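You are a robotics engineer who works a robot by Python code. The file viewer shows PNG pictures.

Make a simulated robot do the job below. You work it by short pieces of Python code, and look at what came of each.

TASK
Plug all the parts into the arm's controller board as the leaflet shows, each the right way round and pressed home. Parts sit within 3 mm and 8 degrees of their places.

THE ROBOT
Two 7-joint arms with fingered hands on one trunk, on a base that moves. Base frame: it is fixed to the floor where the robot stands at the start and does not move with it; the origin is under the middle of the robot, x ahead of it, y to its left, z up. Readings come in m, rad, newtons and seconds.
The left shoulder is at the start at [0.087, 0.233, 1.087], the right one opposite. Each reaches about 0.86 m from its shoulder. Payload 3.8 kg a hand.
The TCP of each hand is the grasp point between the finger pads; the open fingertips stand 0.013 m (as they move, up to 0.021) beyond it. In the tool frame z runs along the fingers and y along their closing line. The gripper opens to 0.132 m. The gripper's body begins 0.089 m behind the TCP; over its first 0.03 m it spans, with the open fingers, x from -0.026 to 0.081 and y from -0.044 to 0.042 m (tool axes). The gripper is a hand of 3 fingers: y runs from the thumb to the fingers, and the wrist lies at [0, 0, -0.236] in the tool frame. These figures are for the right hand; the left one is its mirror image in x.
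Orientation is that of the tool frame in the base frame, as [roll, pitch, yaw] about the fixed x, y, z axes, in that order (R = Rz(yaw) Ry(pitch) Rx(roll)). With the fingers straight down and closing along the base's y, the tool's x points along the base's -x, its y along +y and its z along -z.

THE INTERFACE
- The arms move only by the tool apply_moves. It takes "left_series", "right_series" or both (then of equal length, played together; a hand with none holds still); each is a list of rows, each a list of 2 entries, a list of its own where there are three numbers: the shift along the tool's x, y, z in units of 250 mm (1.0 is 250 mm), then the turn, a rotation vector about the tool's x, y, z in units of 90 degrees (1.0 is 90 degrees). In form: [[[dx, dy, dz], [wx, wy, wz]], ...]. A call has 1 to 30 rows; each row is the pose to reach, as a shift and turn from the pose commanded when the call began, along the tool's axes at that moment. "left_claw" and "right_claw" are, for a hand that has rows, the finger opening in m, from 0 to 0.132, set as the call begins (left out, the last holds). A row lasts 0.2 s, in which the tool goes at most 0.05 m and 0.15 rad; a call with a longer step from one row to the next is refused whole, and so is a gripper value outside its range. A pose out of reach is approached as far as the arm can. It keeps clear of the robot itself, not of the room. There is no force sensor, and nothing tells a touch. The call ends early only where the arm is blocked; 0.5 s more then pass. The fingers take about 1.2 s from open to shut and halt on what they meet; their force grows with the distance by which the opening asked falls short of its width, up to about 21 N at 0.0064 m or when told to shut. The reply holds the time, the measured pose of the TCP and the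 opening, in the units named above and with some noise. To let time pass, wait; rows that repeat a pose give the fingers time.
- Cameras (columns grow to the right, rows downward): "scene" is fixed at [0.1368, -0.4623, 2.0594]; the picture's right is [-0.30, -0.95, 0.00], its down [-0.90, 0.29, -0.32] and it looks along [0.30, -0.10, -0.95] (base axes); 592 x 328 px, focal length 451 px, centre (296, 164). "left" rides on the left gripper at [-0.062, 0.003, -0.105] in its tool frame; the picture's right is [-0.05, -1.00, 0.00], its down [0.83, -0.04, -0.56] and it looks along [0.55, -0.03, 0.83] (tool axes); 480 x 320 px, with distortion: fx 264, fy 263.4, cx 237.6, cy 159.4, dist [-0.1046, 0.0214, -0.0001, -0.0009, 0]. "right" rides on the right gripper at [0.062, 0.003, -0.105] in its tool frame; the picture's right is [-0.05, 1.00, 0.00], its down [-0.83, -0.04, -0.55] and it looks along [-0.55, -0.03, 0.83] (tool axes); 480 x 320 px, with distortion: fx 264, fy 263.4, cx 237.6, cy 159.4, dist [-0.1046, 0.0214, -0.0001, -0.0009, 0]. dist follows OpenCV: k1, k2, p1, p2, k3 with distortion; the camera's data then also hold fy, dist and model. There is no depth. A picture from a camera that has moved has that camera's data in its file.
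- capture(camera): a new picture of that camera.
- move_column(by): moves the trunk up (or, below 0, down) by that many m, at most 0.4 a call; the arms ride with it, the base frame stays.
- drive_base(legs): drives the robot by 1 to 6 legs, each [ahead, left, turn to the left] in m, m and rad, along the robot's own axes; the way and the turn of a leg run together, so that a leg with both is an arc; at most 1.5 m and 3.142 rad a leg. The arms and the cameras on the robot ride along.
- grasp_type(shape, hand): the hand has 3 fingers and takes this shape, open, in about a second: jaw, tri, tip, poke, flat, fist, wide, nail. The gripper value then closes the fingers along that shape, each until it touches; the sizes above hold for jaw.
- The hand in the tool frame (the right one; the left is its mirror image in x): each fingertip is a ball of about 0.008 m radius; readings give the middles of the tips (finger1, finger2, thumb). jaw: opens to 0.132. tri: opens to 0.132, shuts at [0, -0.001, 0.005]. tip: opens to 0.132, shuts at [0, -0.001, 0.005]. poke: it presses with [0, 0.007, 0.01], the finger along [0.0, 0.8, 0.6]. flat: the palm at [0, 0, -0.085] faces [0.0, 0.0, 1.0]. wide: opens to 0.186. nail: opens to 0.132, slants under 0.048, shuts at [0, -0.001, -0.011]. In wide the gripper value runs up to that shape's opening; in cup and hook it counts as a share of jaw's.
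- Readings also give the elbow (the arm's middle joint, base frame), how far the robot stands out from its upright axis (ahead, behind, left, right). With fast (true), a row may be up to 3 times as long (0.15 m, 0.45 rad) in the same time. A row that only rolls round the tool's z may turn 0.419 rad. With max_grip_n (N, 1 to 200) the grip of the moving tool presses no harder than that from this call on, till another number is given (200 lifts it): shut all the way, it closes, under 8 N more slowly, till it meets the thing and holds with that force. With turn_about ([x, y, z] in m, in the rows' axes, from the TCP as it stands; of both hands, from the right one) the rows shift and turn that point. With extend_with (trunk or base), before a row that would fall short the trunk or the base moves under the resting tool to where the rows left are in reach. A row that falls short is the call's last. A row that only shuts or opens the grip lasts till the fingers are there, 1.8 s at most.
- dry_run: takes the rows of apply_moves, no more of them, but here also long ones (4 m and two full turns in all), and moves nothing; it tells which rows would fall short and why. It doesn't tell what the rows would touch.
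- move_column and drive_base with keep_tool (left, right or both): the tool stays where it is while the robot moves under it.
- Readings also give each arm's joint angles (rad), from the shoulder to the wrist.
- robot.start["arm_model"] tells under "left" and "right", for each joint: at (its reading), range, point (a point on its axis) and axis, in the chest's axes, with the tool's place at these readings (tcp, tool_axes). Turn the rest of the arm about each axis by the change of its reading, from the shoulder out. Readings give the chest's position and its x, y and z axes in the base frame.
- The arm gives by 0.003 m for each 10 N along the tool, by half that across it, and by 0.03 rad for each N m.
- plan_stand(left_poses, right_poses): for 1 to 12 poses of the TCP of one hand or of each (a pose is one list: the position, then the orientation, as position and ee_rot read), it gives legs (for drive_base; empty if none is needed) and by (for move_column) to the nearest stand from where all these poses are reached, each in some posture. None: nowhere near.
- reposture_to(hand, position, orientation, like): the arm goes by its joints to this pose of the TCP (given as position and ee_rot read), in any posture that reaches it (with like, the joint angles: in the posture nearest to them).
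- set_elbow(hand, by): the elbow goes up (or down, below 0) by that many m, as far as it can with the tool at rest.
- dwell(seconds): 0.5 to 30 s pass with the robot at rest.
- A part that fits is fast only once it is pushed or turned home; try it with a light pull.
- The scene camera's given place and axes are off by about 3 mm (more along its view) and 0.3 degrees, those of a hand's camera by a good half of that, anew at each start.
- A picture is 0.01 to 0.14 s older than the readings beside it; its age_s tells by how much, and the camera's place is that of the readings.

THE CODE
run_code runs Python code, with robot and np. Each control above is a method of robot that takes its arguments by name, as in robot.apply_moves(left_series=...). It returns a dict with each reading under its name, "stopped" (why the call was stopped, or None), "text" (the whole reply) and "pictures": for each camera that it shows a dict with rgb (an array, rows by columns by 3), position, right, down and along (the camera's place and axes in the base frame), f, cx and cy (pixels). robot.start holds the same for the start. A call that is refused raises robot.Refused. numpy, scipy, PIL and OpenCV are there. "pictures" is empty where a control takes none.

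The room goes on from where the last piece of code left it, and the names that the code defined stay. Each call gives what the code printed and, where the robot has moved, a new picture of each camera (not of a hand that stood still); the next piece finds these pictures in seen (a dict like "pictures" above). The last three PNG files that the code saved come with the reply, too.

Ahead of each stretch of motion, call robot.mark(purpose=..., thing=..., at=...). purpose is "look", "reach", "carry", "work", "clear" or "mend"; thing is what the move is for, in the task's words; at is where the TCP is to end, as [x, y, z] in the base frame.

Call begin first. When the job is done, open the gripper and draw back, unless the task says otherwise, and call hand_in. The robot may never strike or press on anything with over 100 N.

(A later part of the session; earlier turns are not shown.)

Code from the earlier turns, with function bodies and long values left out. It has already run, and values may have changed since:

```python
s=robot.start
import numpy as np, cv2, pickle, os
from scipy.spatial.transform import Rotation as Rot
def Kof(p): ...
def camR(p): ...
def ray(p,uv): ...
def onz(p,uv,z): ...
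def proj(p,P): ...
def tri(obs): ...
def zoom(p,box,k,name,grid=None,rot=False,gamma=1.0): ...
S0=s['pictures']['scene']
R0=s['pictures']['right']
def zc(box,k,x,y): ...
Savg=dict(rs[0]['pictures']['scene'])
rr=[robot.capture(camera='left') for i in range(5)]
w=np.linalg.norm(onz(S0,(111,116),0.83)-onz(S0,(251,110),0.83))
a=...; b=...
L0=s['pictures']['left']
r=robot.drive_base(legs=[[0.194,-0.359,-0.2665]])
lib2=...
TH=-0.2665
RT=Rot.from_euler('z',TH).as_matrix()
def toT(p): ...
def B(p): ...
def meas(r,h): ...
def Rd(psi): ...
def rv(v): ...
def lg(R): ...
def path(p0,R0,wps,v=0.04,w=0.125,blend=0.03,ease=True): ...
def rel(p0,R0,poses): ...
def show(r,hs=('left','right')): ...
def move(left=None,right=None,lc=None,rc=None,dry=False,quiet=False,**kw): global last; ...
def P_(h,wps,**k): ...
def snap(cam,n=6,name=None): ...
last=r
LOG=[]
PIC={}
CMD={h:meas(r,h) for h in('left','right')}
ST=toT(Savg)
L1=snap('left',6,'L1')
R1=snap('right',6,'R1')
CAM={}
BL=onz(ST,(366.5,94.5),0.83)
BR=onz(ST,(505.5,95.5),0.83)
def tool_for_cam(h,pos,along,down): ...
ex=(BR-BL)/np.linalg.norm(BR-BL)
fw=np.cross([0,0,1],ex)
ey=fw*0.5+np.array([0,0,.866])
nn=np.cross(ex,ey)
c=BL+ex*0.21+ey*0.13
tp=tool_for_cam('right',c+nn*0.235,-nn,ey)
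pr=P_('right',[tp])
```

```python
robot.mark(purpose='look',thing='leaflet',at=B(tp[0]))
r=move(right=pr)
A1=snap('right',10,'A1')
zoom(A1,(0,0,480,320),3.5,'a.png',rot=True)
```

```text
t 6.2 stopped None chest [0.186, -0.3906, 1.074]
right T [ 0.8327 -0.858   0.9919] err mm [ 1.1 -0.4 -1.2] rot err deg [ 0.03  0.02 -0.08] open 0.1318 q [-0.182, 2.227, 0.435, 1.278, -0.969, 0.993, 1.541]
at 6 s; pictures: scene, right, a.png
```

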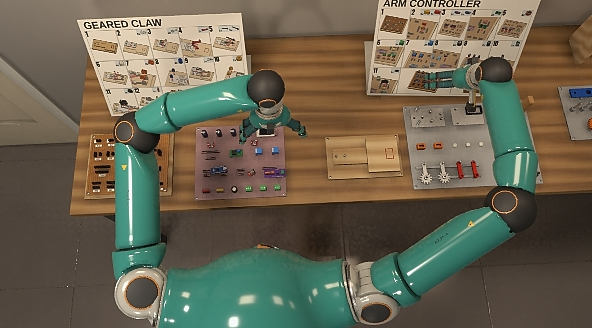

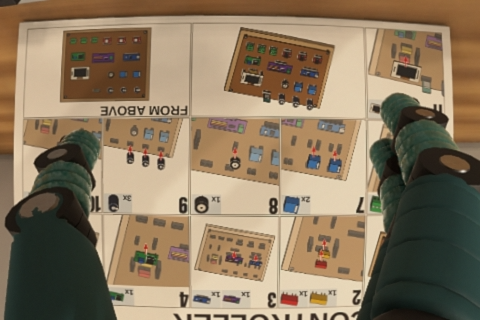

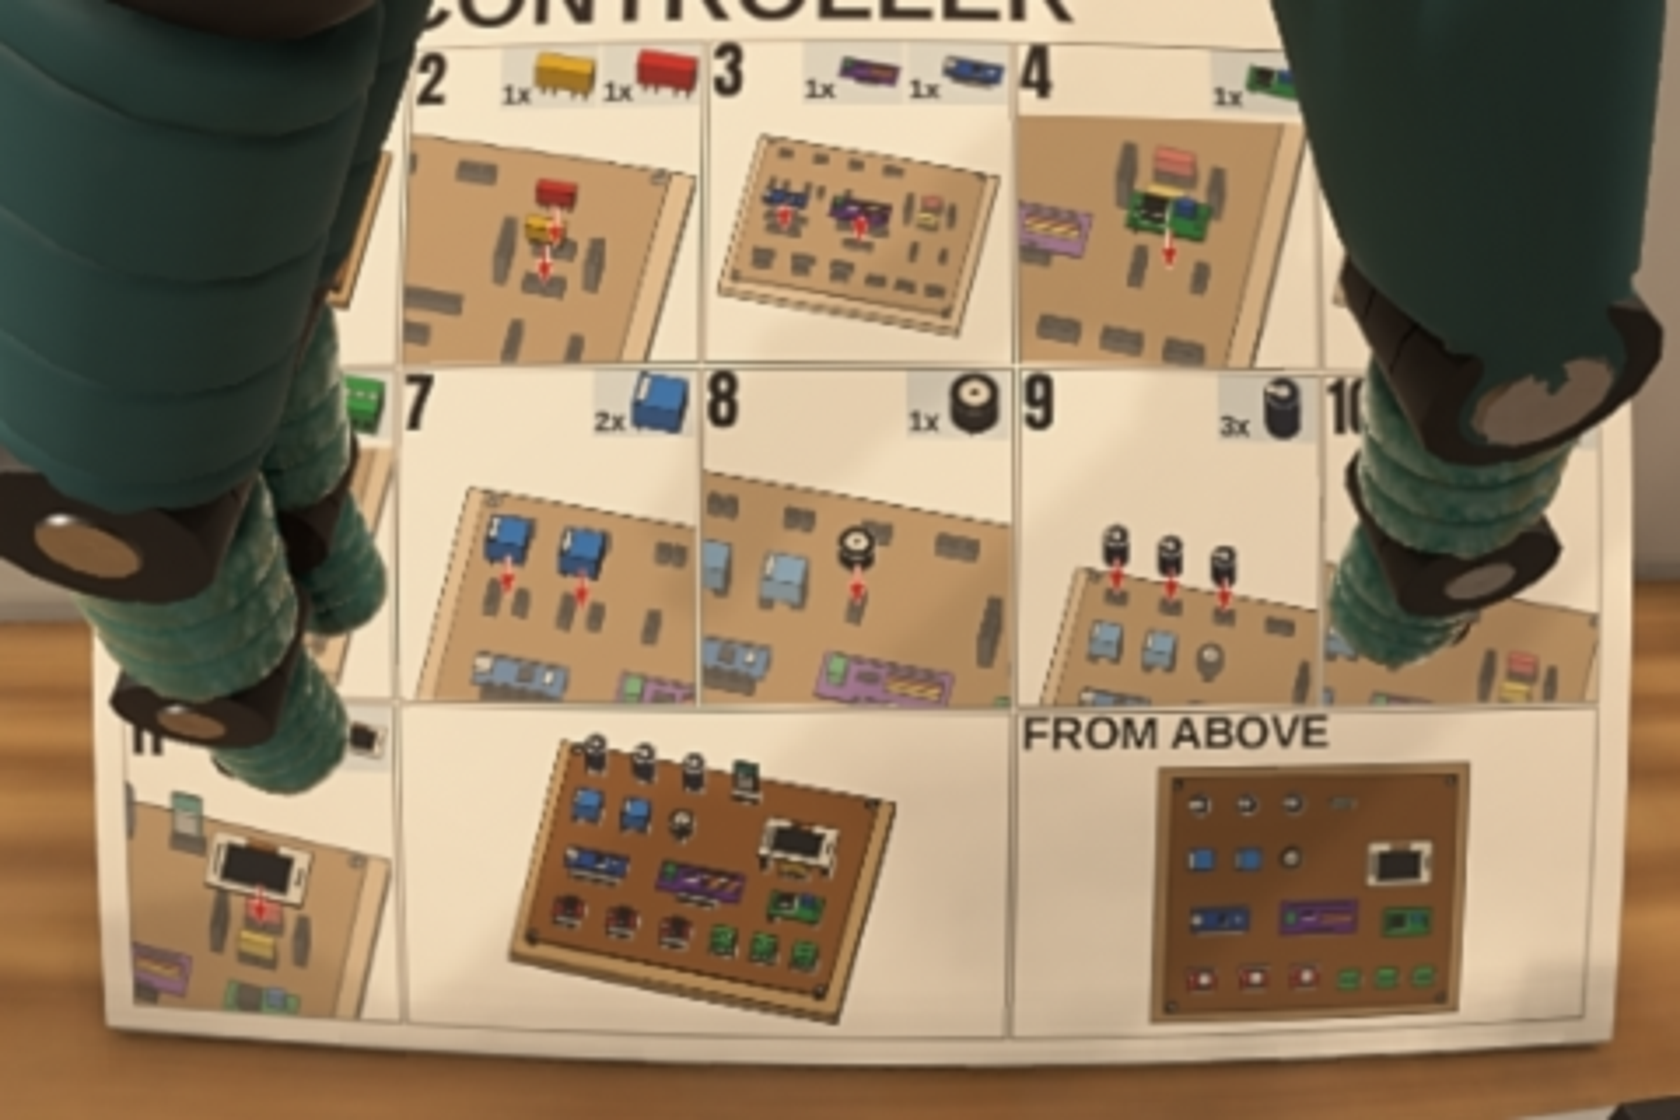

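```python
def unrot(x,y,k=3.5): return (479.5-x/k,319.5-y/k)
a,_=tri([(A1,unrot(105,1026)),(ST,(366.5,94.5))]);print(a,_)
b,_=tri([(A1,unrot(1612,1040)),(ST,(504.5,96))]);print(b,_)
c,_=tri([(A1,unrot(1016,45)),(ST,(470.5,8.3))]);print(c,_, (c-BL)@nn,(a-BL)@nn,(b-BL)@nn)
c=BL+ex*0.275+ey*0.075
tp=tool_for_cam('right',c+nn*0.155,-nn,ey)
for t in last['right_fingertips']:
    q=tp[0]+tp[1]@t;print(q,(q-BL)@nn-0.008)
pr=P_('right',[tp],v=0.03);move(right=pr,dry=True)
```

```text
[ 0.8815 -0.6506  0.8271] [array([-0.1,  0.2]), array([-0.,  0.])]
[ 0.8535 -1.0643  0.8361] [array([0.7, 1.4]), array([0. , 0.4])]
[ 1.0055 -0.908   1.0592] [array([ 4. , -1.3]), array([ 1.6, -0.1])] -0.0047671473933743455 -0.002621550725272435 0.008475746362631226
[ 0.8615 -0.8509  0.8943] 0.031767162929109354
[ 0.8835 -0.8508  0.9046] 0.017885372215634264
[ 0.871  -0.9998  0.9033] 0.021630952967554795
6 rows; every row is in reach
right fingertips at the last pose, as now bent (base frame): [[0.607, -1.049, 0.893], [0.628, -1.054, 0.904], [0.578, -1.195, 0.903]]
at 6 s; pictures: scene
```

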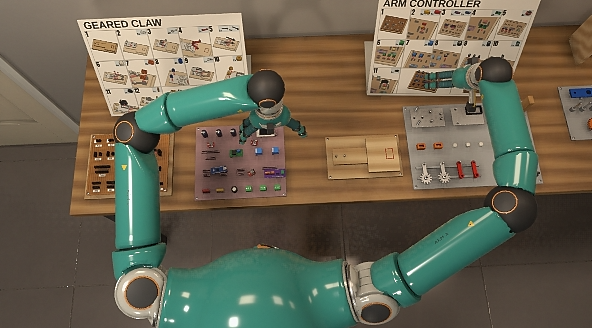

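```python
a=np.radians(12)
al=np.array([0,-np.sin(a),-np.cos(a)])
tl=tool_for_cam('left',np.array([0.688,-0.262,0.84])-al*0.205,al,[0,-1,0]);print(tl)
pl=P_('left',[tl])
r=move(left=pl,right=pr,dry=True)
if 'every row' in r['text']:
    robot.mark(purpose='look',thing='leaflet and the parts on the tray',at=B(tp[0]))
    r=move(left=pl,right=pr)
    A2=snap('right',16,'A2');T1=snap('left',12,'T1')
    zoom(A2,(90,60,400,260),5.5,'a.png',rot=True,gamma=0.8)
    zoom(T1,(60,0,420,320),4.5,'b.png',grid=20)
```

```text
(array([ 0.6885, -0.2399,  0.9211]), array([[-0.0524, -0.9986,  0.0018],
       [-0.9283,  0.0494,  0.3685],
       [-0.3681,  0.0176, -0.9296]]))
14 rows; every row is in reach
left fingertips at the last pose, as now bent (base frame): [[0.535, -0.377, 0.922], [0.528, -0.398, 0.913], [0.673, -0.434, 0.916]]
right fingertips at the last pose, as now bent (base frame): [[0.607, -1.049, 0.893], [0.628, -1.054, 0.904], [0.578, -1.195, 0.903]]
t 9.5 stopped None chest [0.186, -0.3907, 1.0743]
left T [ 0.6892 -0.239   0.92  ] err mm [ 0.7  0.9 -1.1] rot err deg [0.12 0.08 0.25] open 0.1317 q [2.29, 0.773, -1.553, 1.798, -1.314, 1.765, 1.417]
right T [ 0.8694 -0.926   0.9035] err mm [-0.7 -1.5 -2. ] rot err deg [-0.02  0.07 -0.05] open 0.1318 q [-0.819, 2.386, 0.642, 0.817, -0.534, 0.876, 1.122]
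at 9 s; pictures: scene, right, left, a.png, b.png
```

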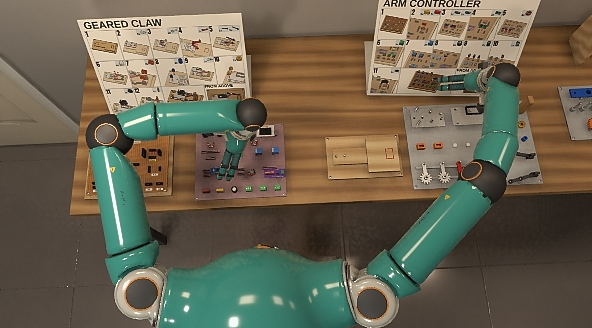

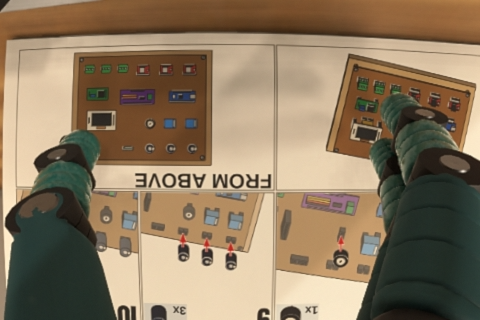

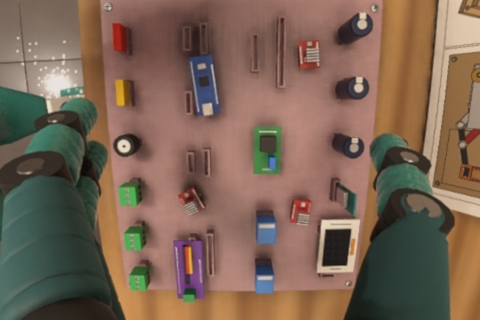

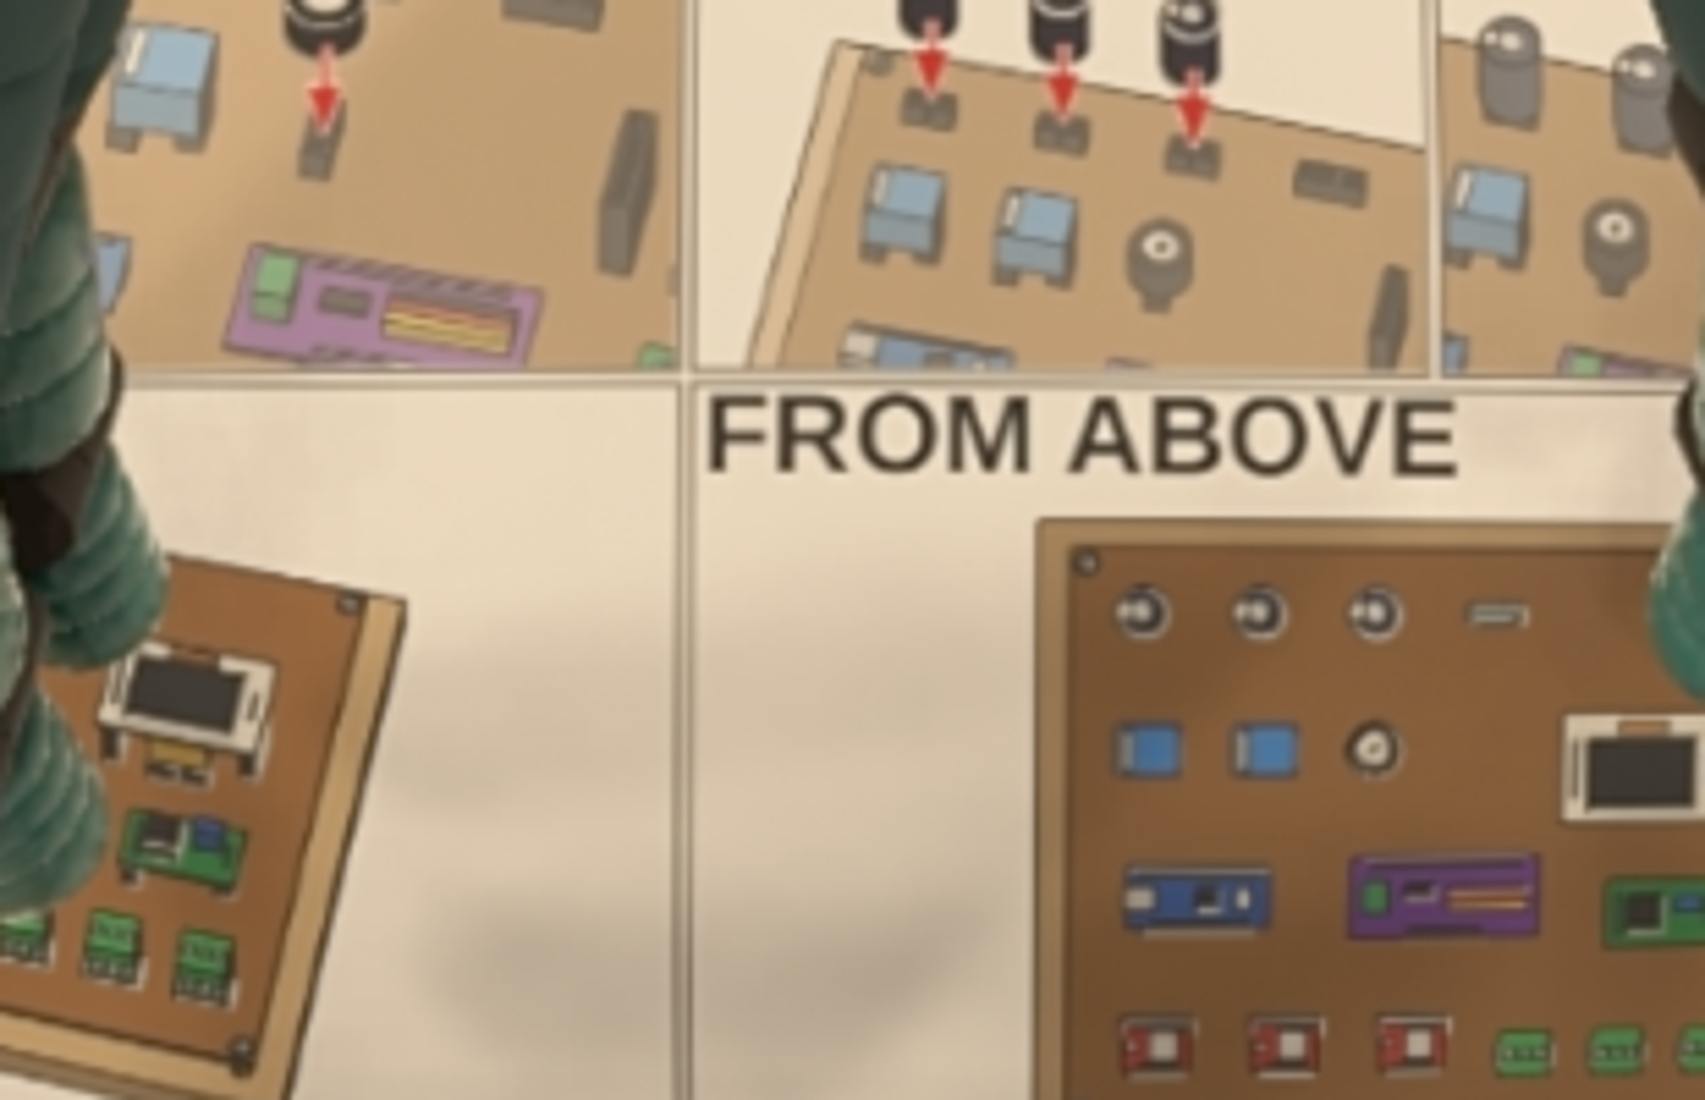

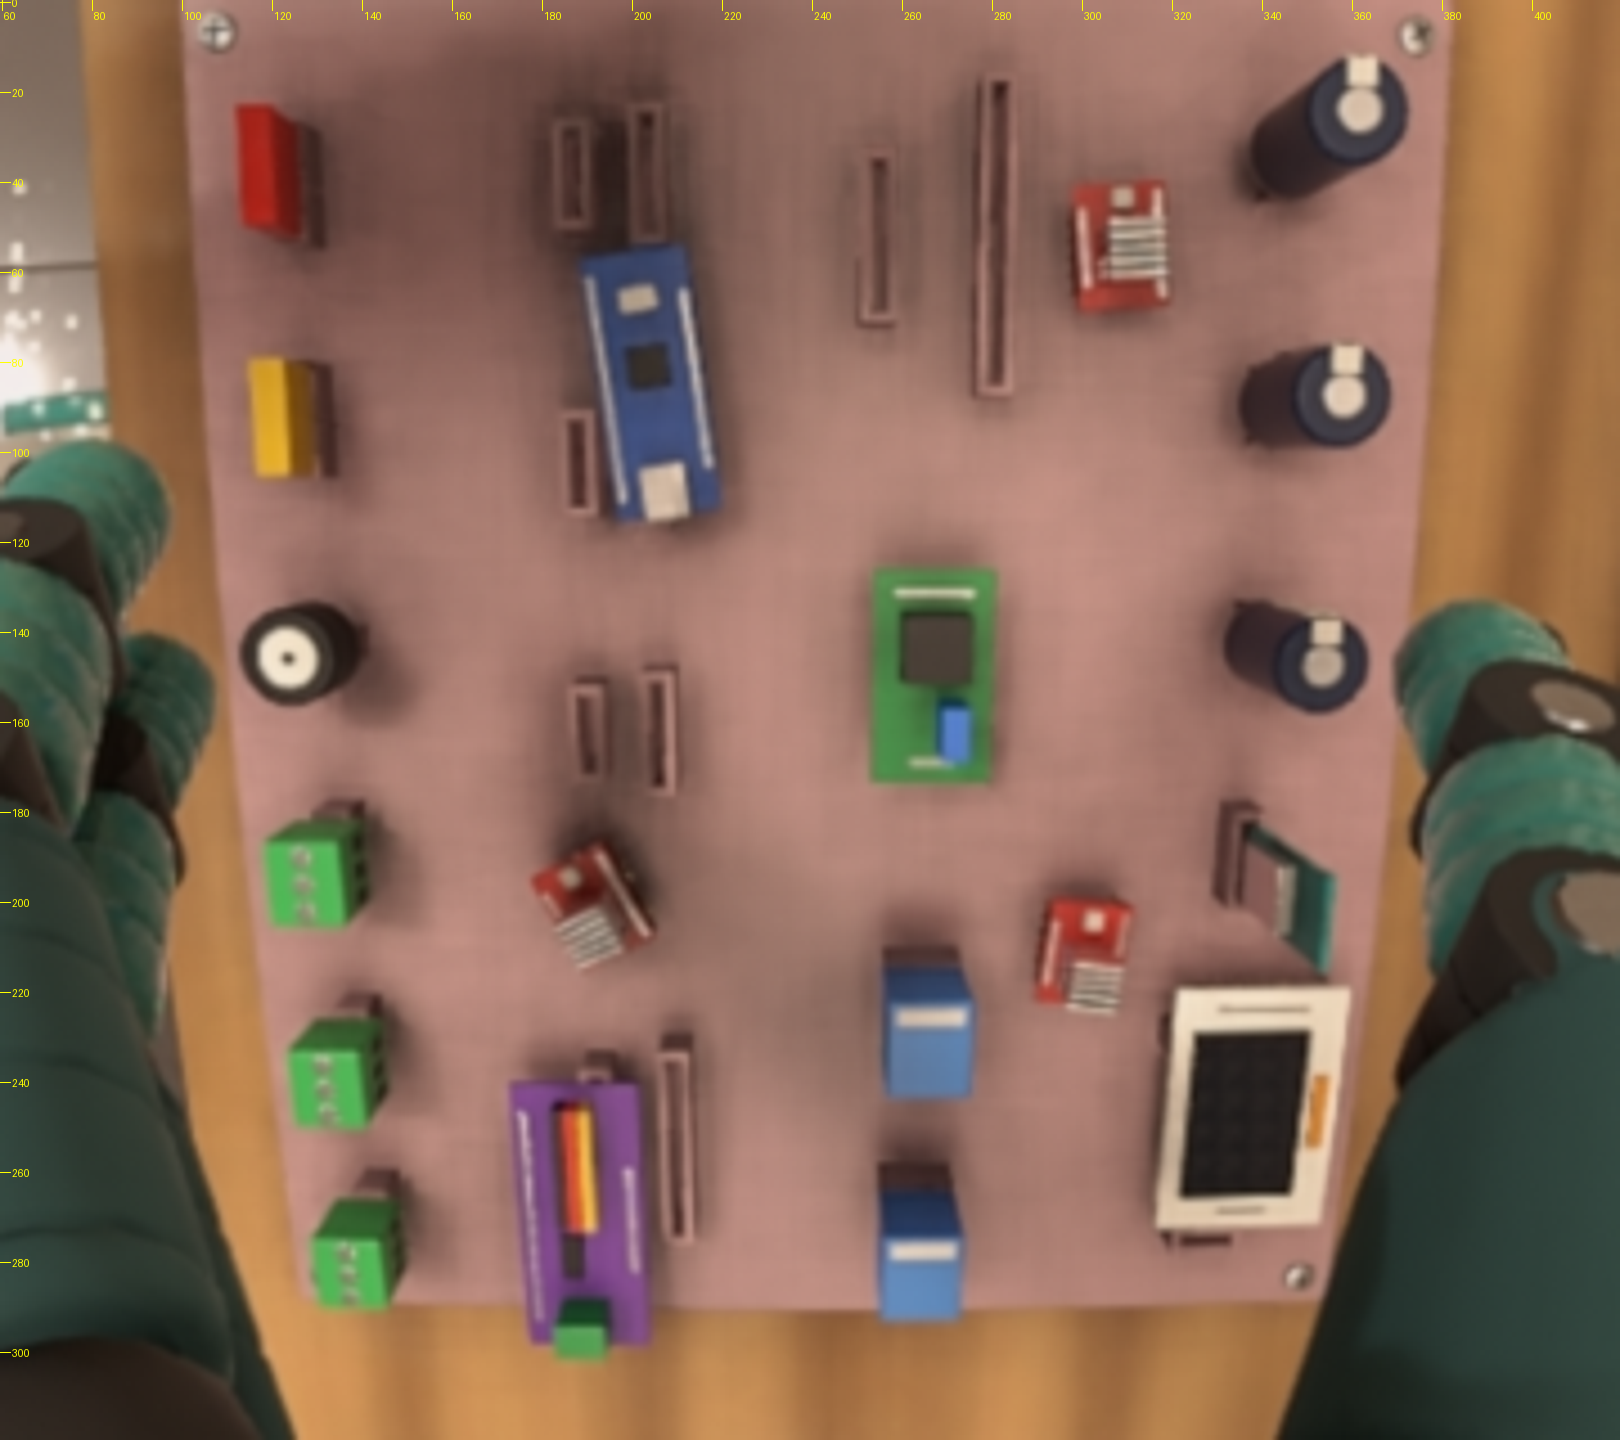

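```python
from scipy.ndimage import gaussian_filter
def sharp(a,s=1.0,k=1.0):
    a=a.astype(np.float32);return a+k*(a-gaussian_filter(a,(s,s,0)))
zoom(sharp(A2['rgb']),(68,45,218,170),11,'a.png',rot=True,gamma=0.7)
zoom(sharp(A2['rgb']),(320,50,480,170),10,'b.png',rot=True,gamma=0.7)
zoom(sharp(A1['rgb']),(215,20,345,115),12,'c.png',rot=True,gamma=0.7)
```

```text
at 9 s; pictures: a.png, b.png, c.png
```

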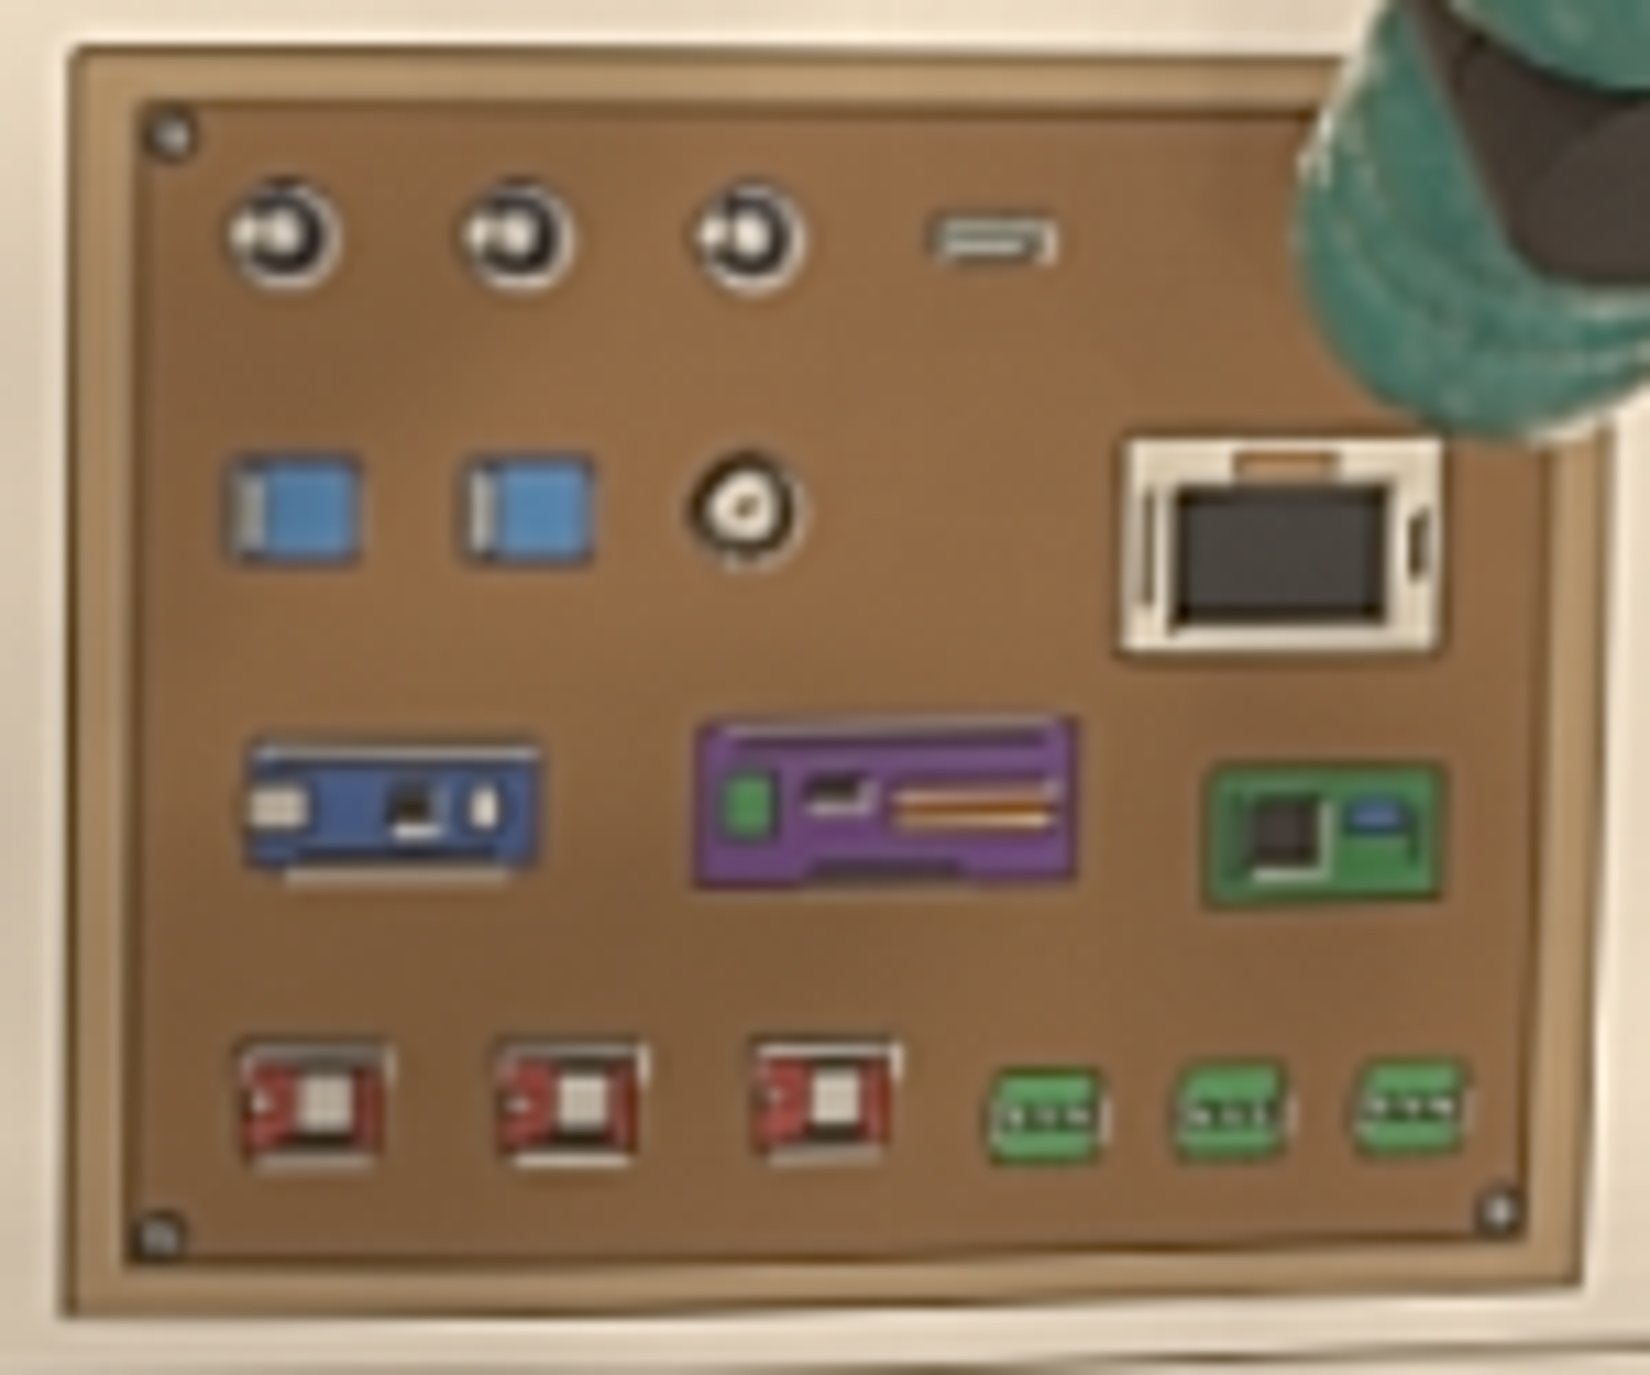

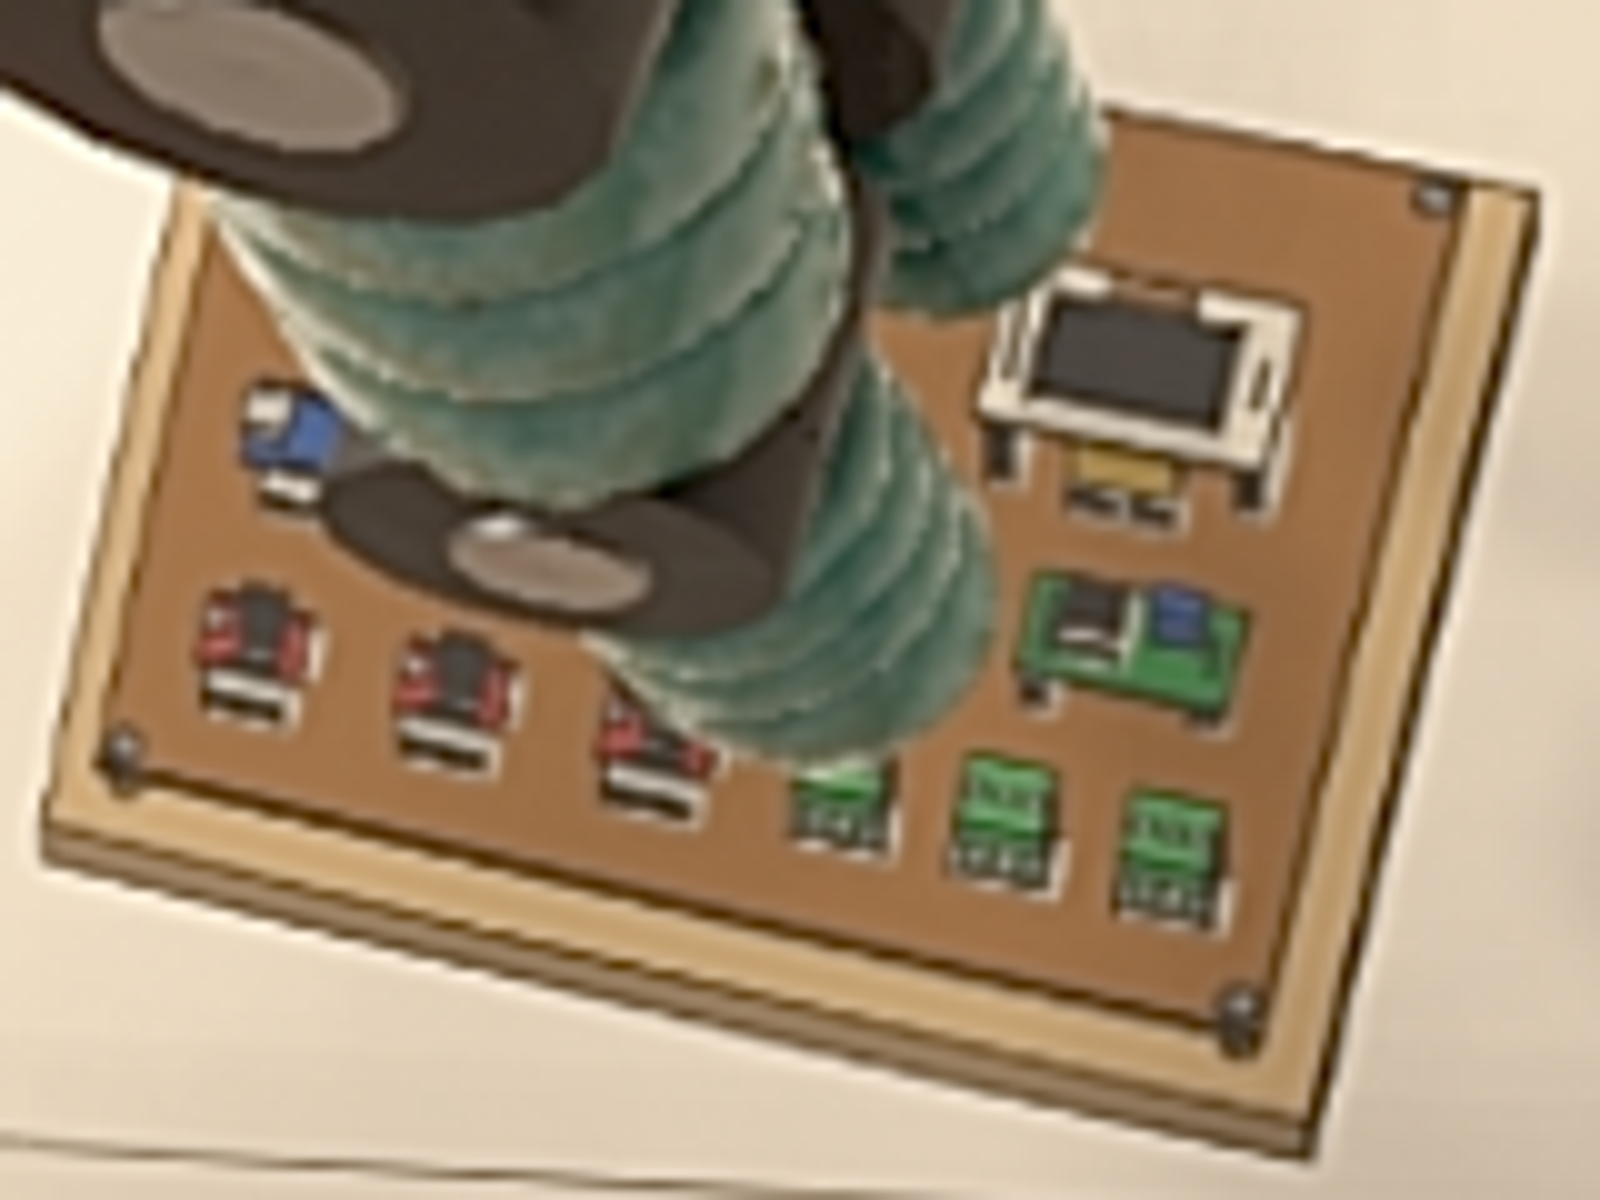

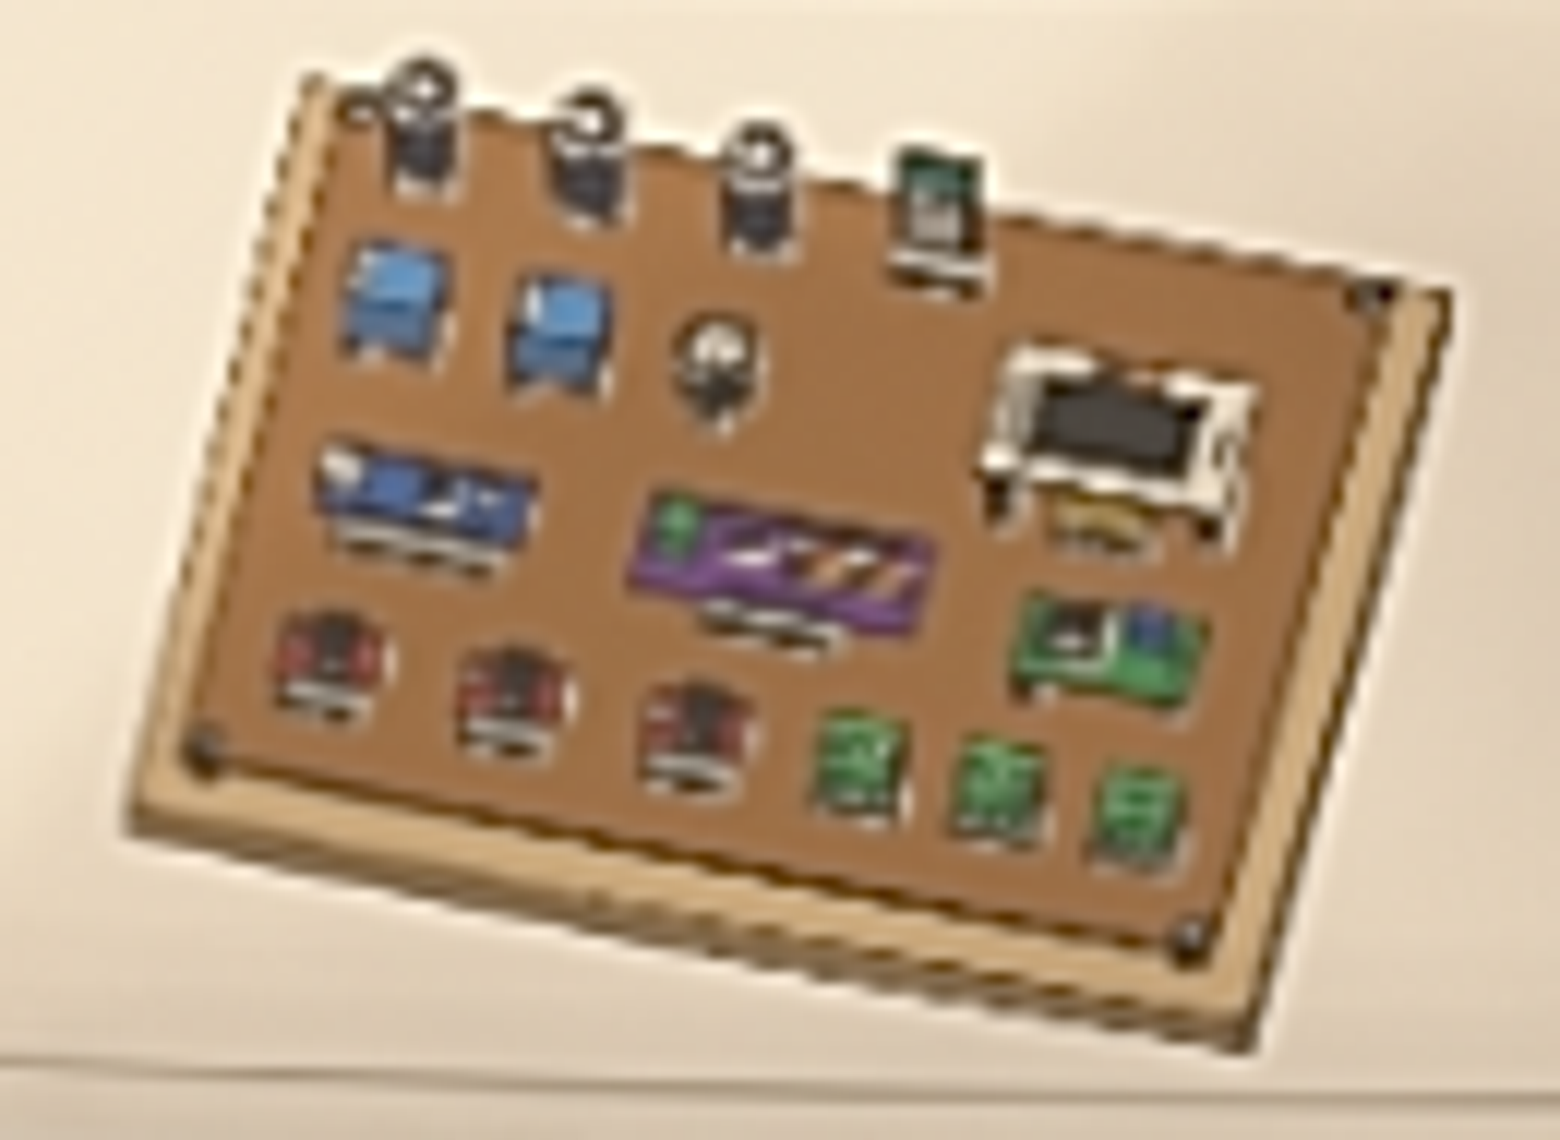

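```python
c=BL+ex*0.085+ey*0.115
tp=tool_for_cam('right',c+nn*0.175,-nn,ey)
pr=P_('right',[tp])
tl2=(tl[0]+[0,0.2,0.0],tl[1])
pl=P_('left',[tl2])
robot.mark(purpose='look',thing='sockets of the controller board, leaflet steps 6 and 11',at=B(tl2[0]))
r=move(left=pl,right=pr)
A3=snap('right',12,'A3');B1=snap('left',16,'B1')
zoom(sharp(A3['rgb']),(110,20,390,300),5,'a.png',rot=True,gamma=0.8)
zoom(B1,(90,0,400,220),5,'b.png',grid=20,gamma=0.7)
```

```text
t 11.4 stopped None chest [0.1861, -0.3907, 1.0736]
left T [ 0.6871 -0.0397  0.922 ] err mm [-1.4  0.2  0.9] rot err deg [0.01 0.03 0.11] open 0.1317 q [2.211, 1.368, -1.593, 2.08, -1.466, 1.752, 1.093]
right T [ 0.8831 -0.737   0.9491] err mm [ 0.9 -2.  -1. ] rot err deg [-0.02  0.07 -0.05] open 0.1318 q [-0.421, 2.463, 0.6, 1.367, -1.005, 0.815, 1.854]
at 11 s; pictures: scene, right, left, a.png, b.png
```

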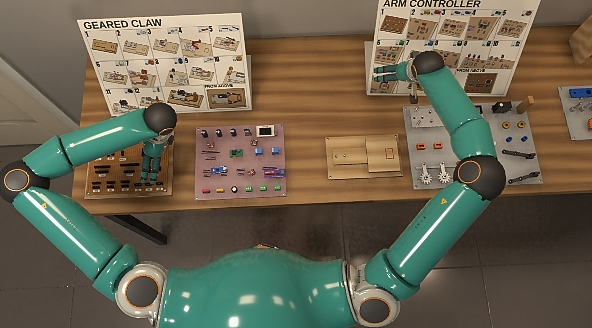

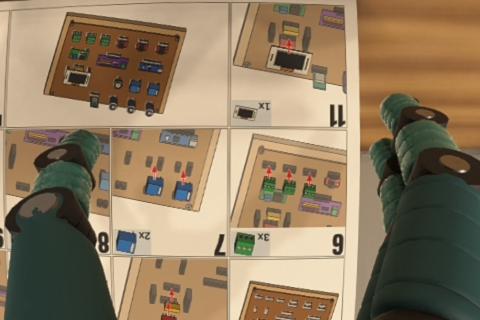

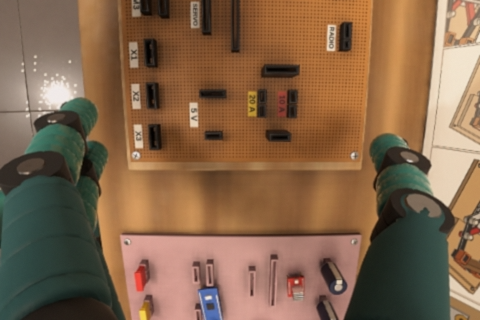

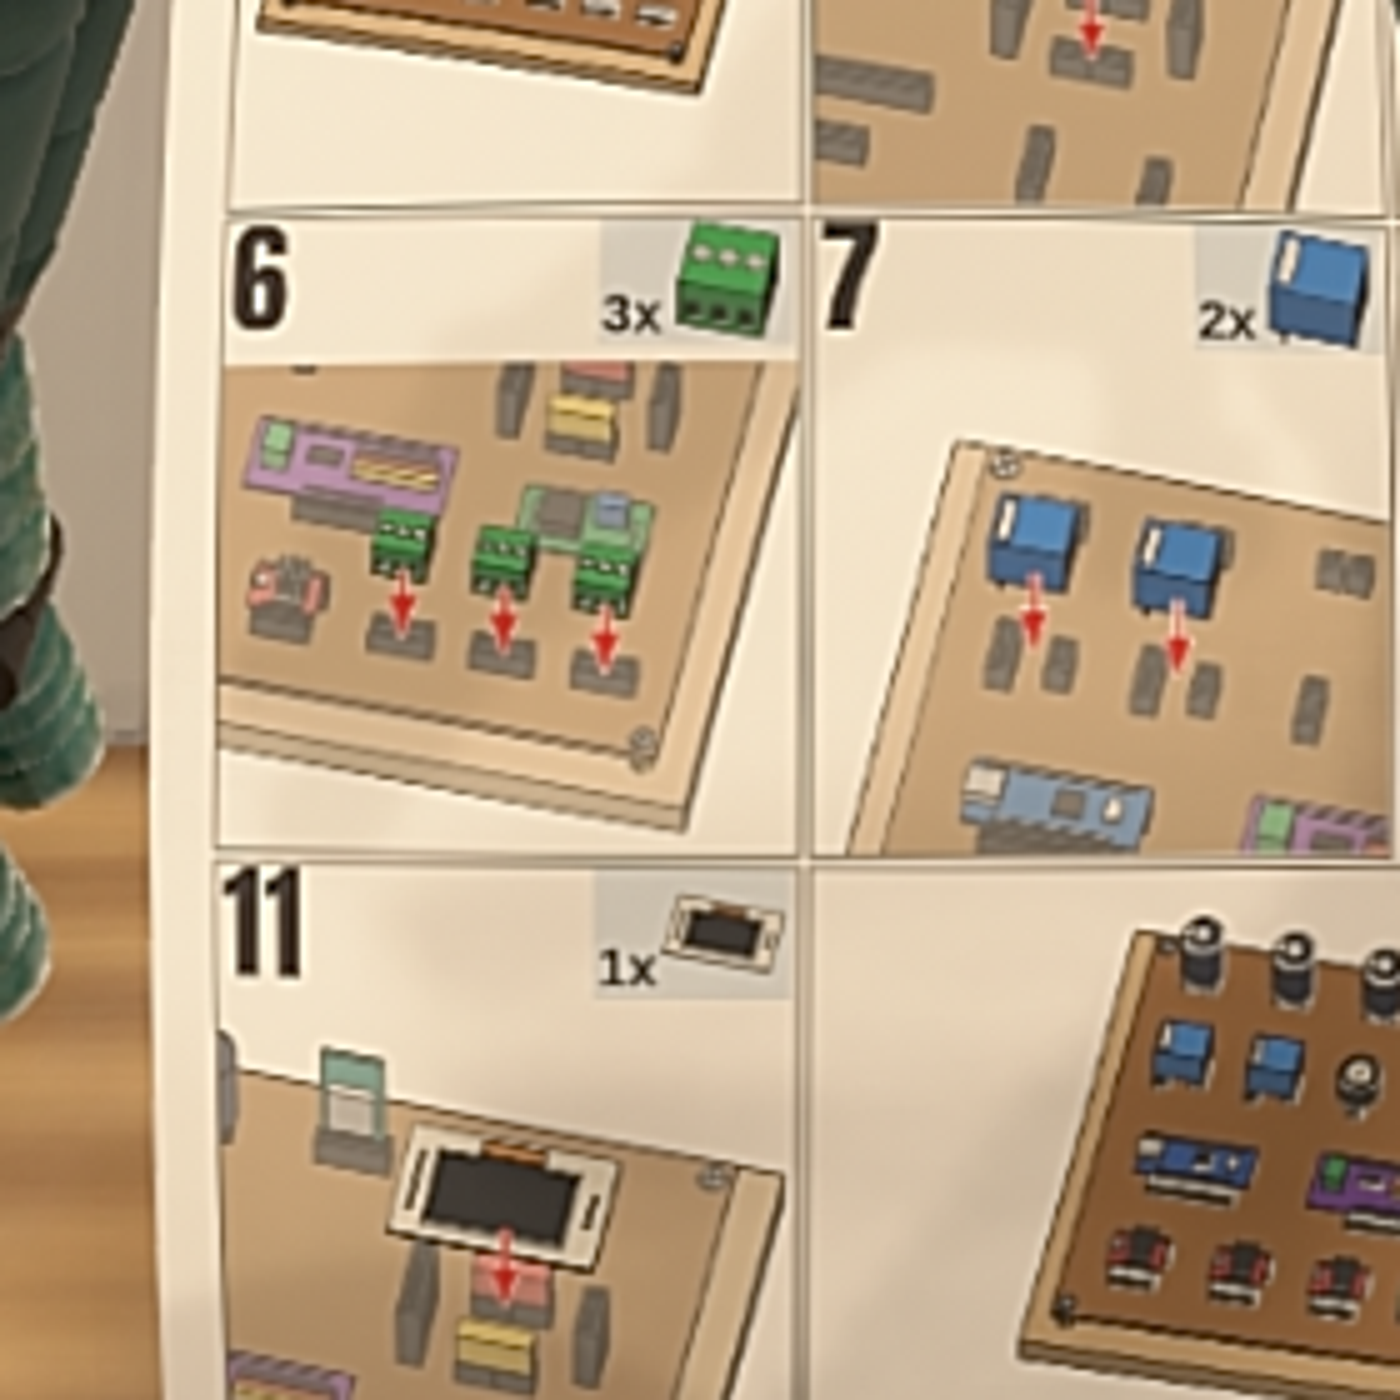

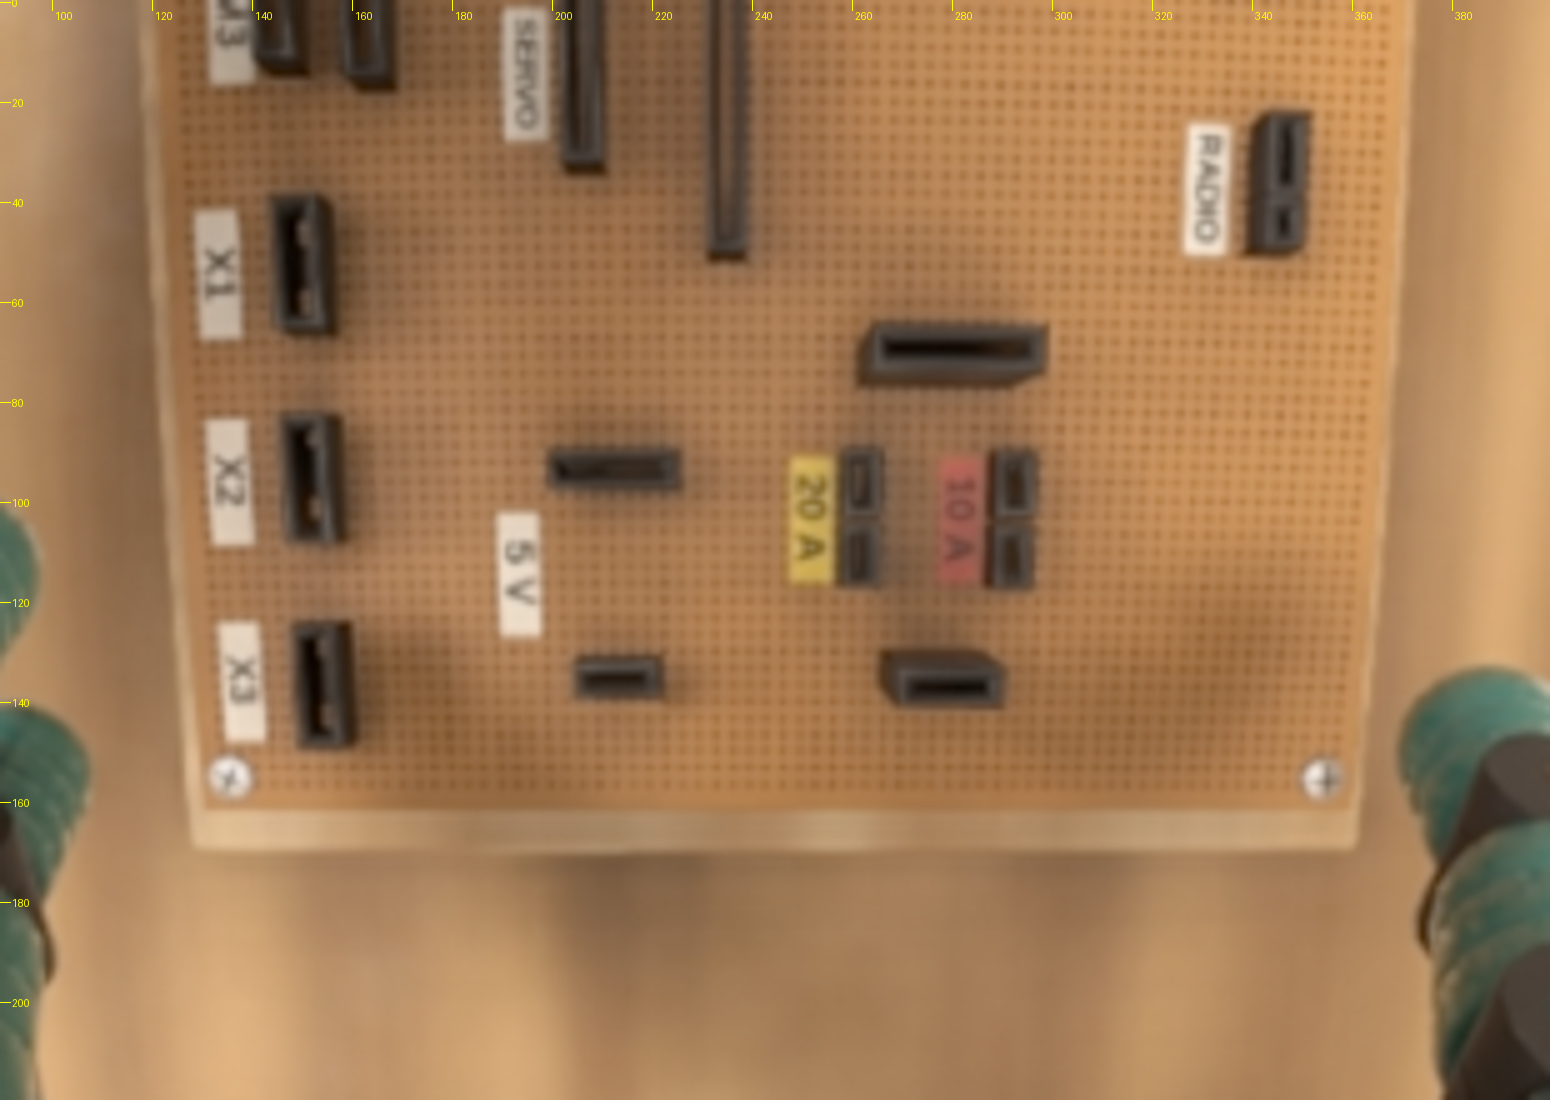

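```python
pr=P_('right',[(np.array([0.60,-0.70,1.03]),Rd(90))])
tl3=(tl[0]+[0,0.315,0.0],tl[1])
pl=P_('left',[tl3],v=0.03)
robot.mark(purpose='look',thing='sockets of the controller board',at=B(tl3[0]))
r=move(left=pl,right=pr)
B2=snap('left',16,'B2')
zoom(B2,(90,0,400,300),5,'b.png',grid=20,gamma=0.7)
```

```text
t 13.6 stopped None chest [0.1861, -0.3906, 1.0742]
left T [0.6892 0.0757 0.9228] err mm [0.7 0.6 1.7] rot err deg [0.18 0.08 0.19] open 0.1317 q [2.169, 1.653, -1.634, 2.046, -1.58, 1.71, 0.768]
right T [ 0.6004 -0.7008  1.0295] err mm [ 0.4 -0.8 -0.5] rot err deg [-0.26 -0.23 -0.01] open 0.1318 q [0.457, 1.864, 0.541, 2.033, -1.093, 1.885, 2.316]
at 14 s; pictures: scene, right, left, b.png
```

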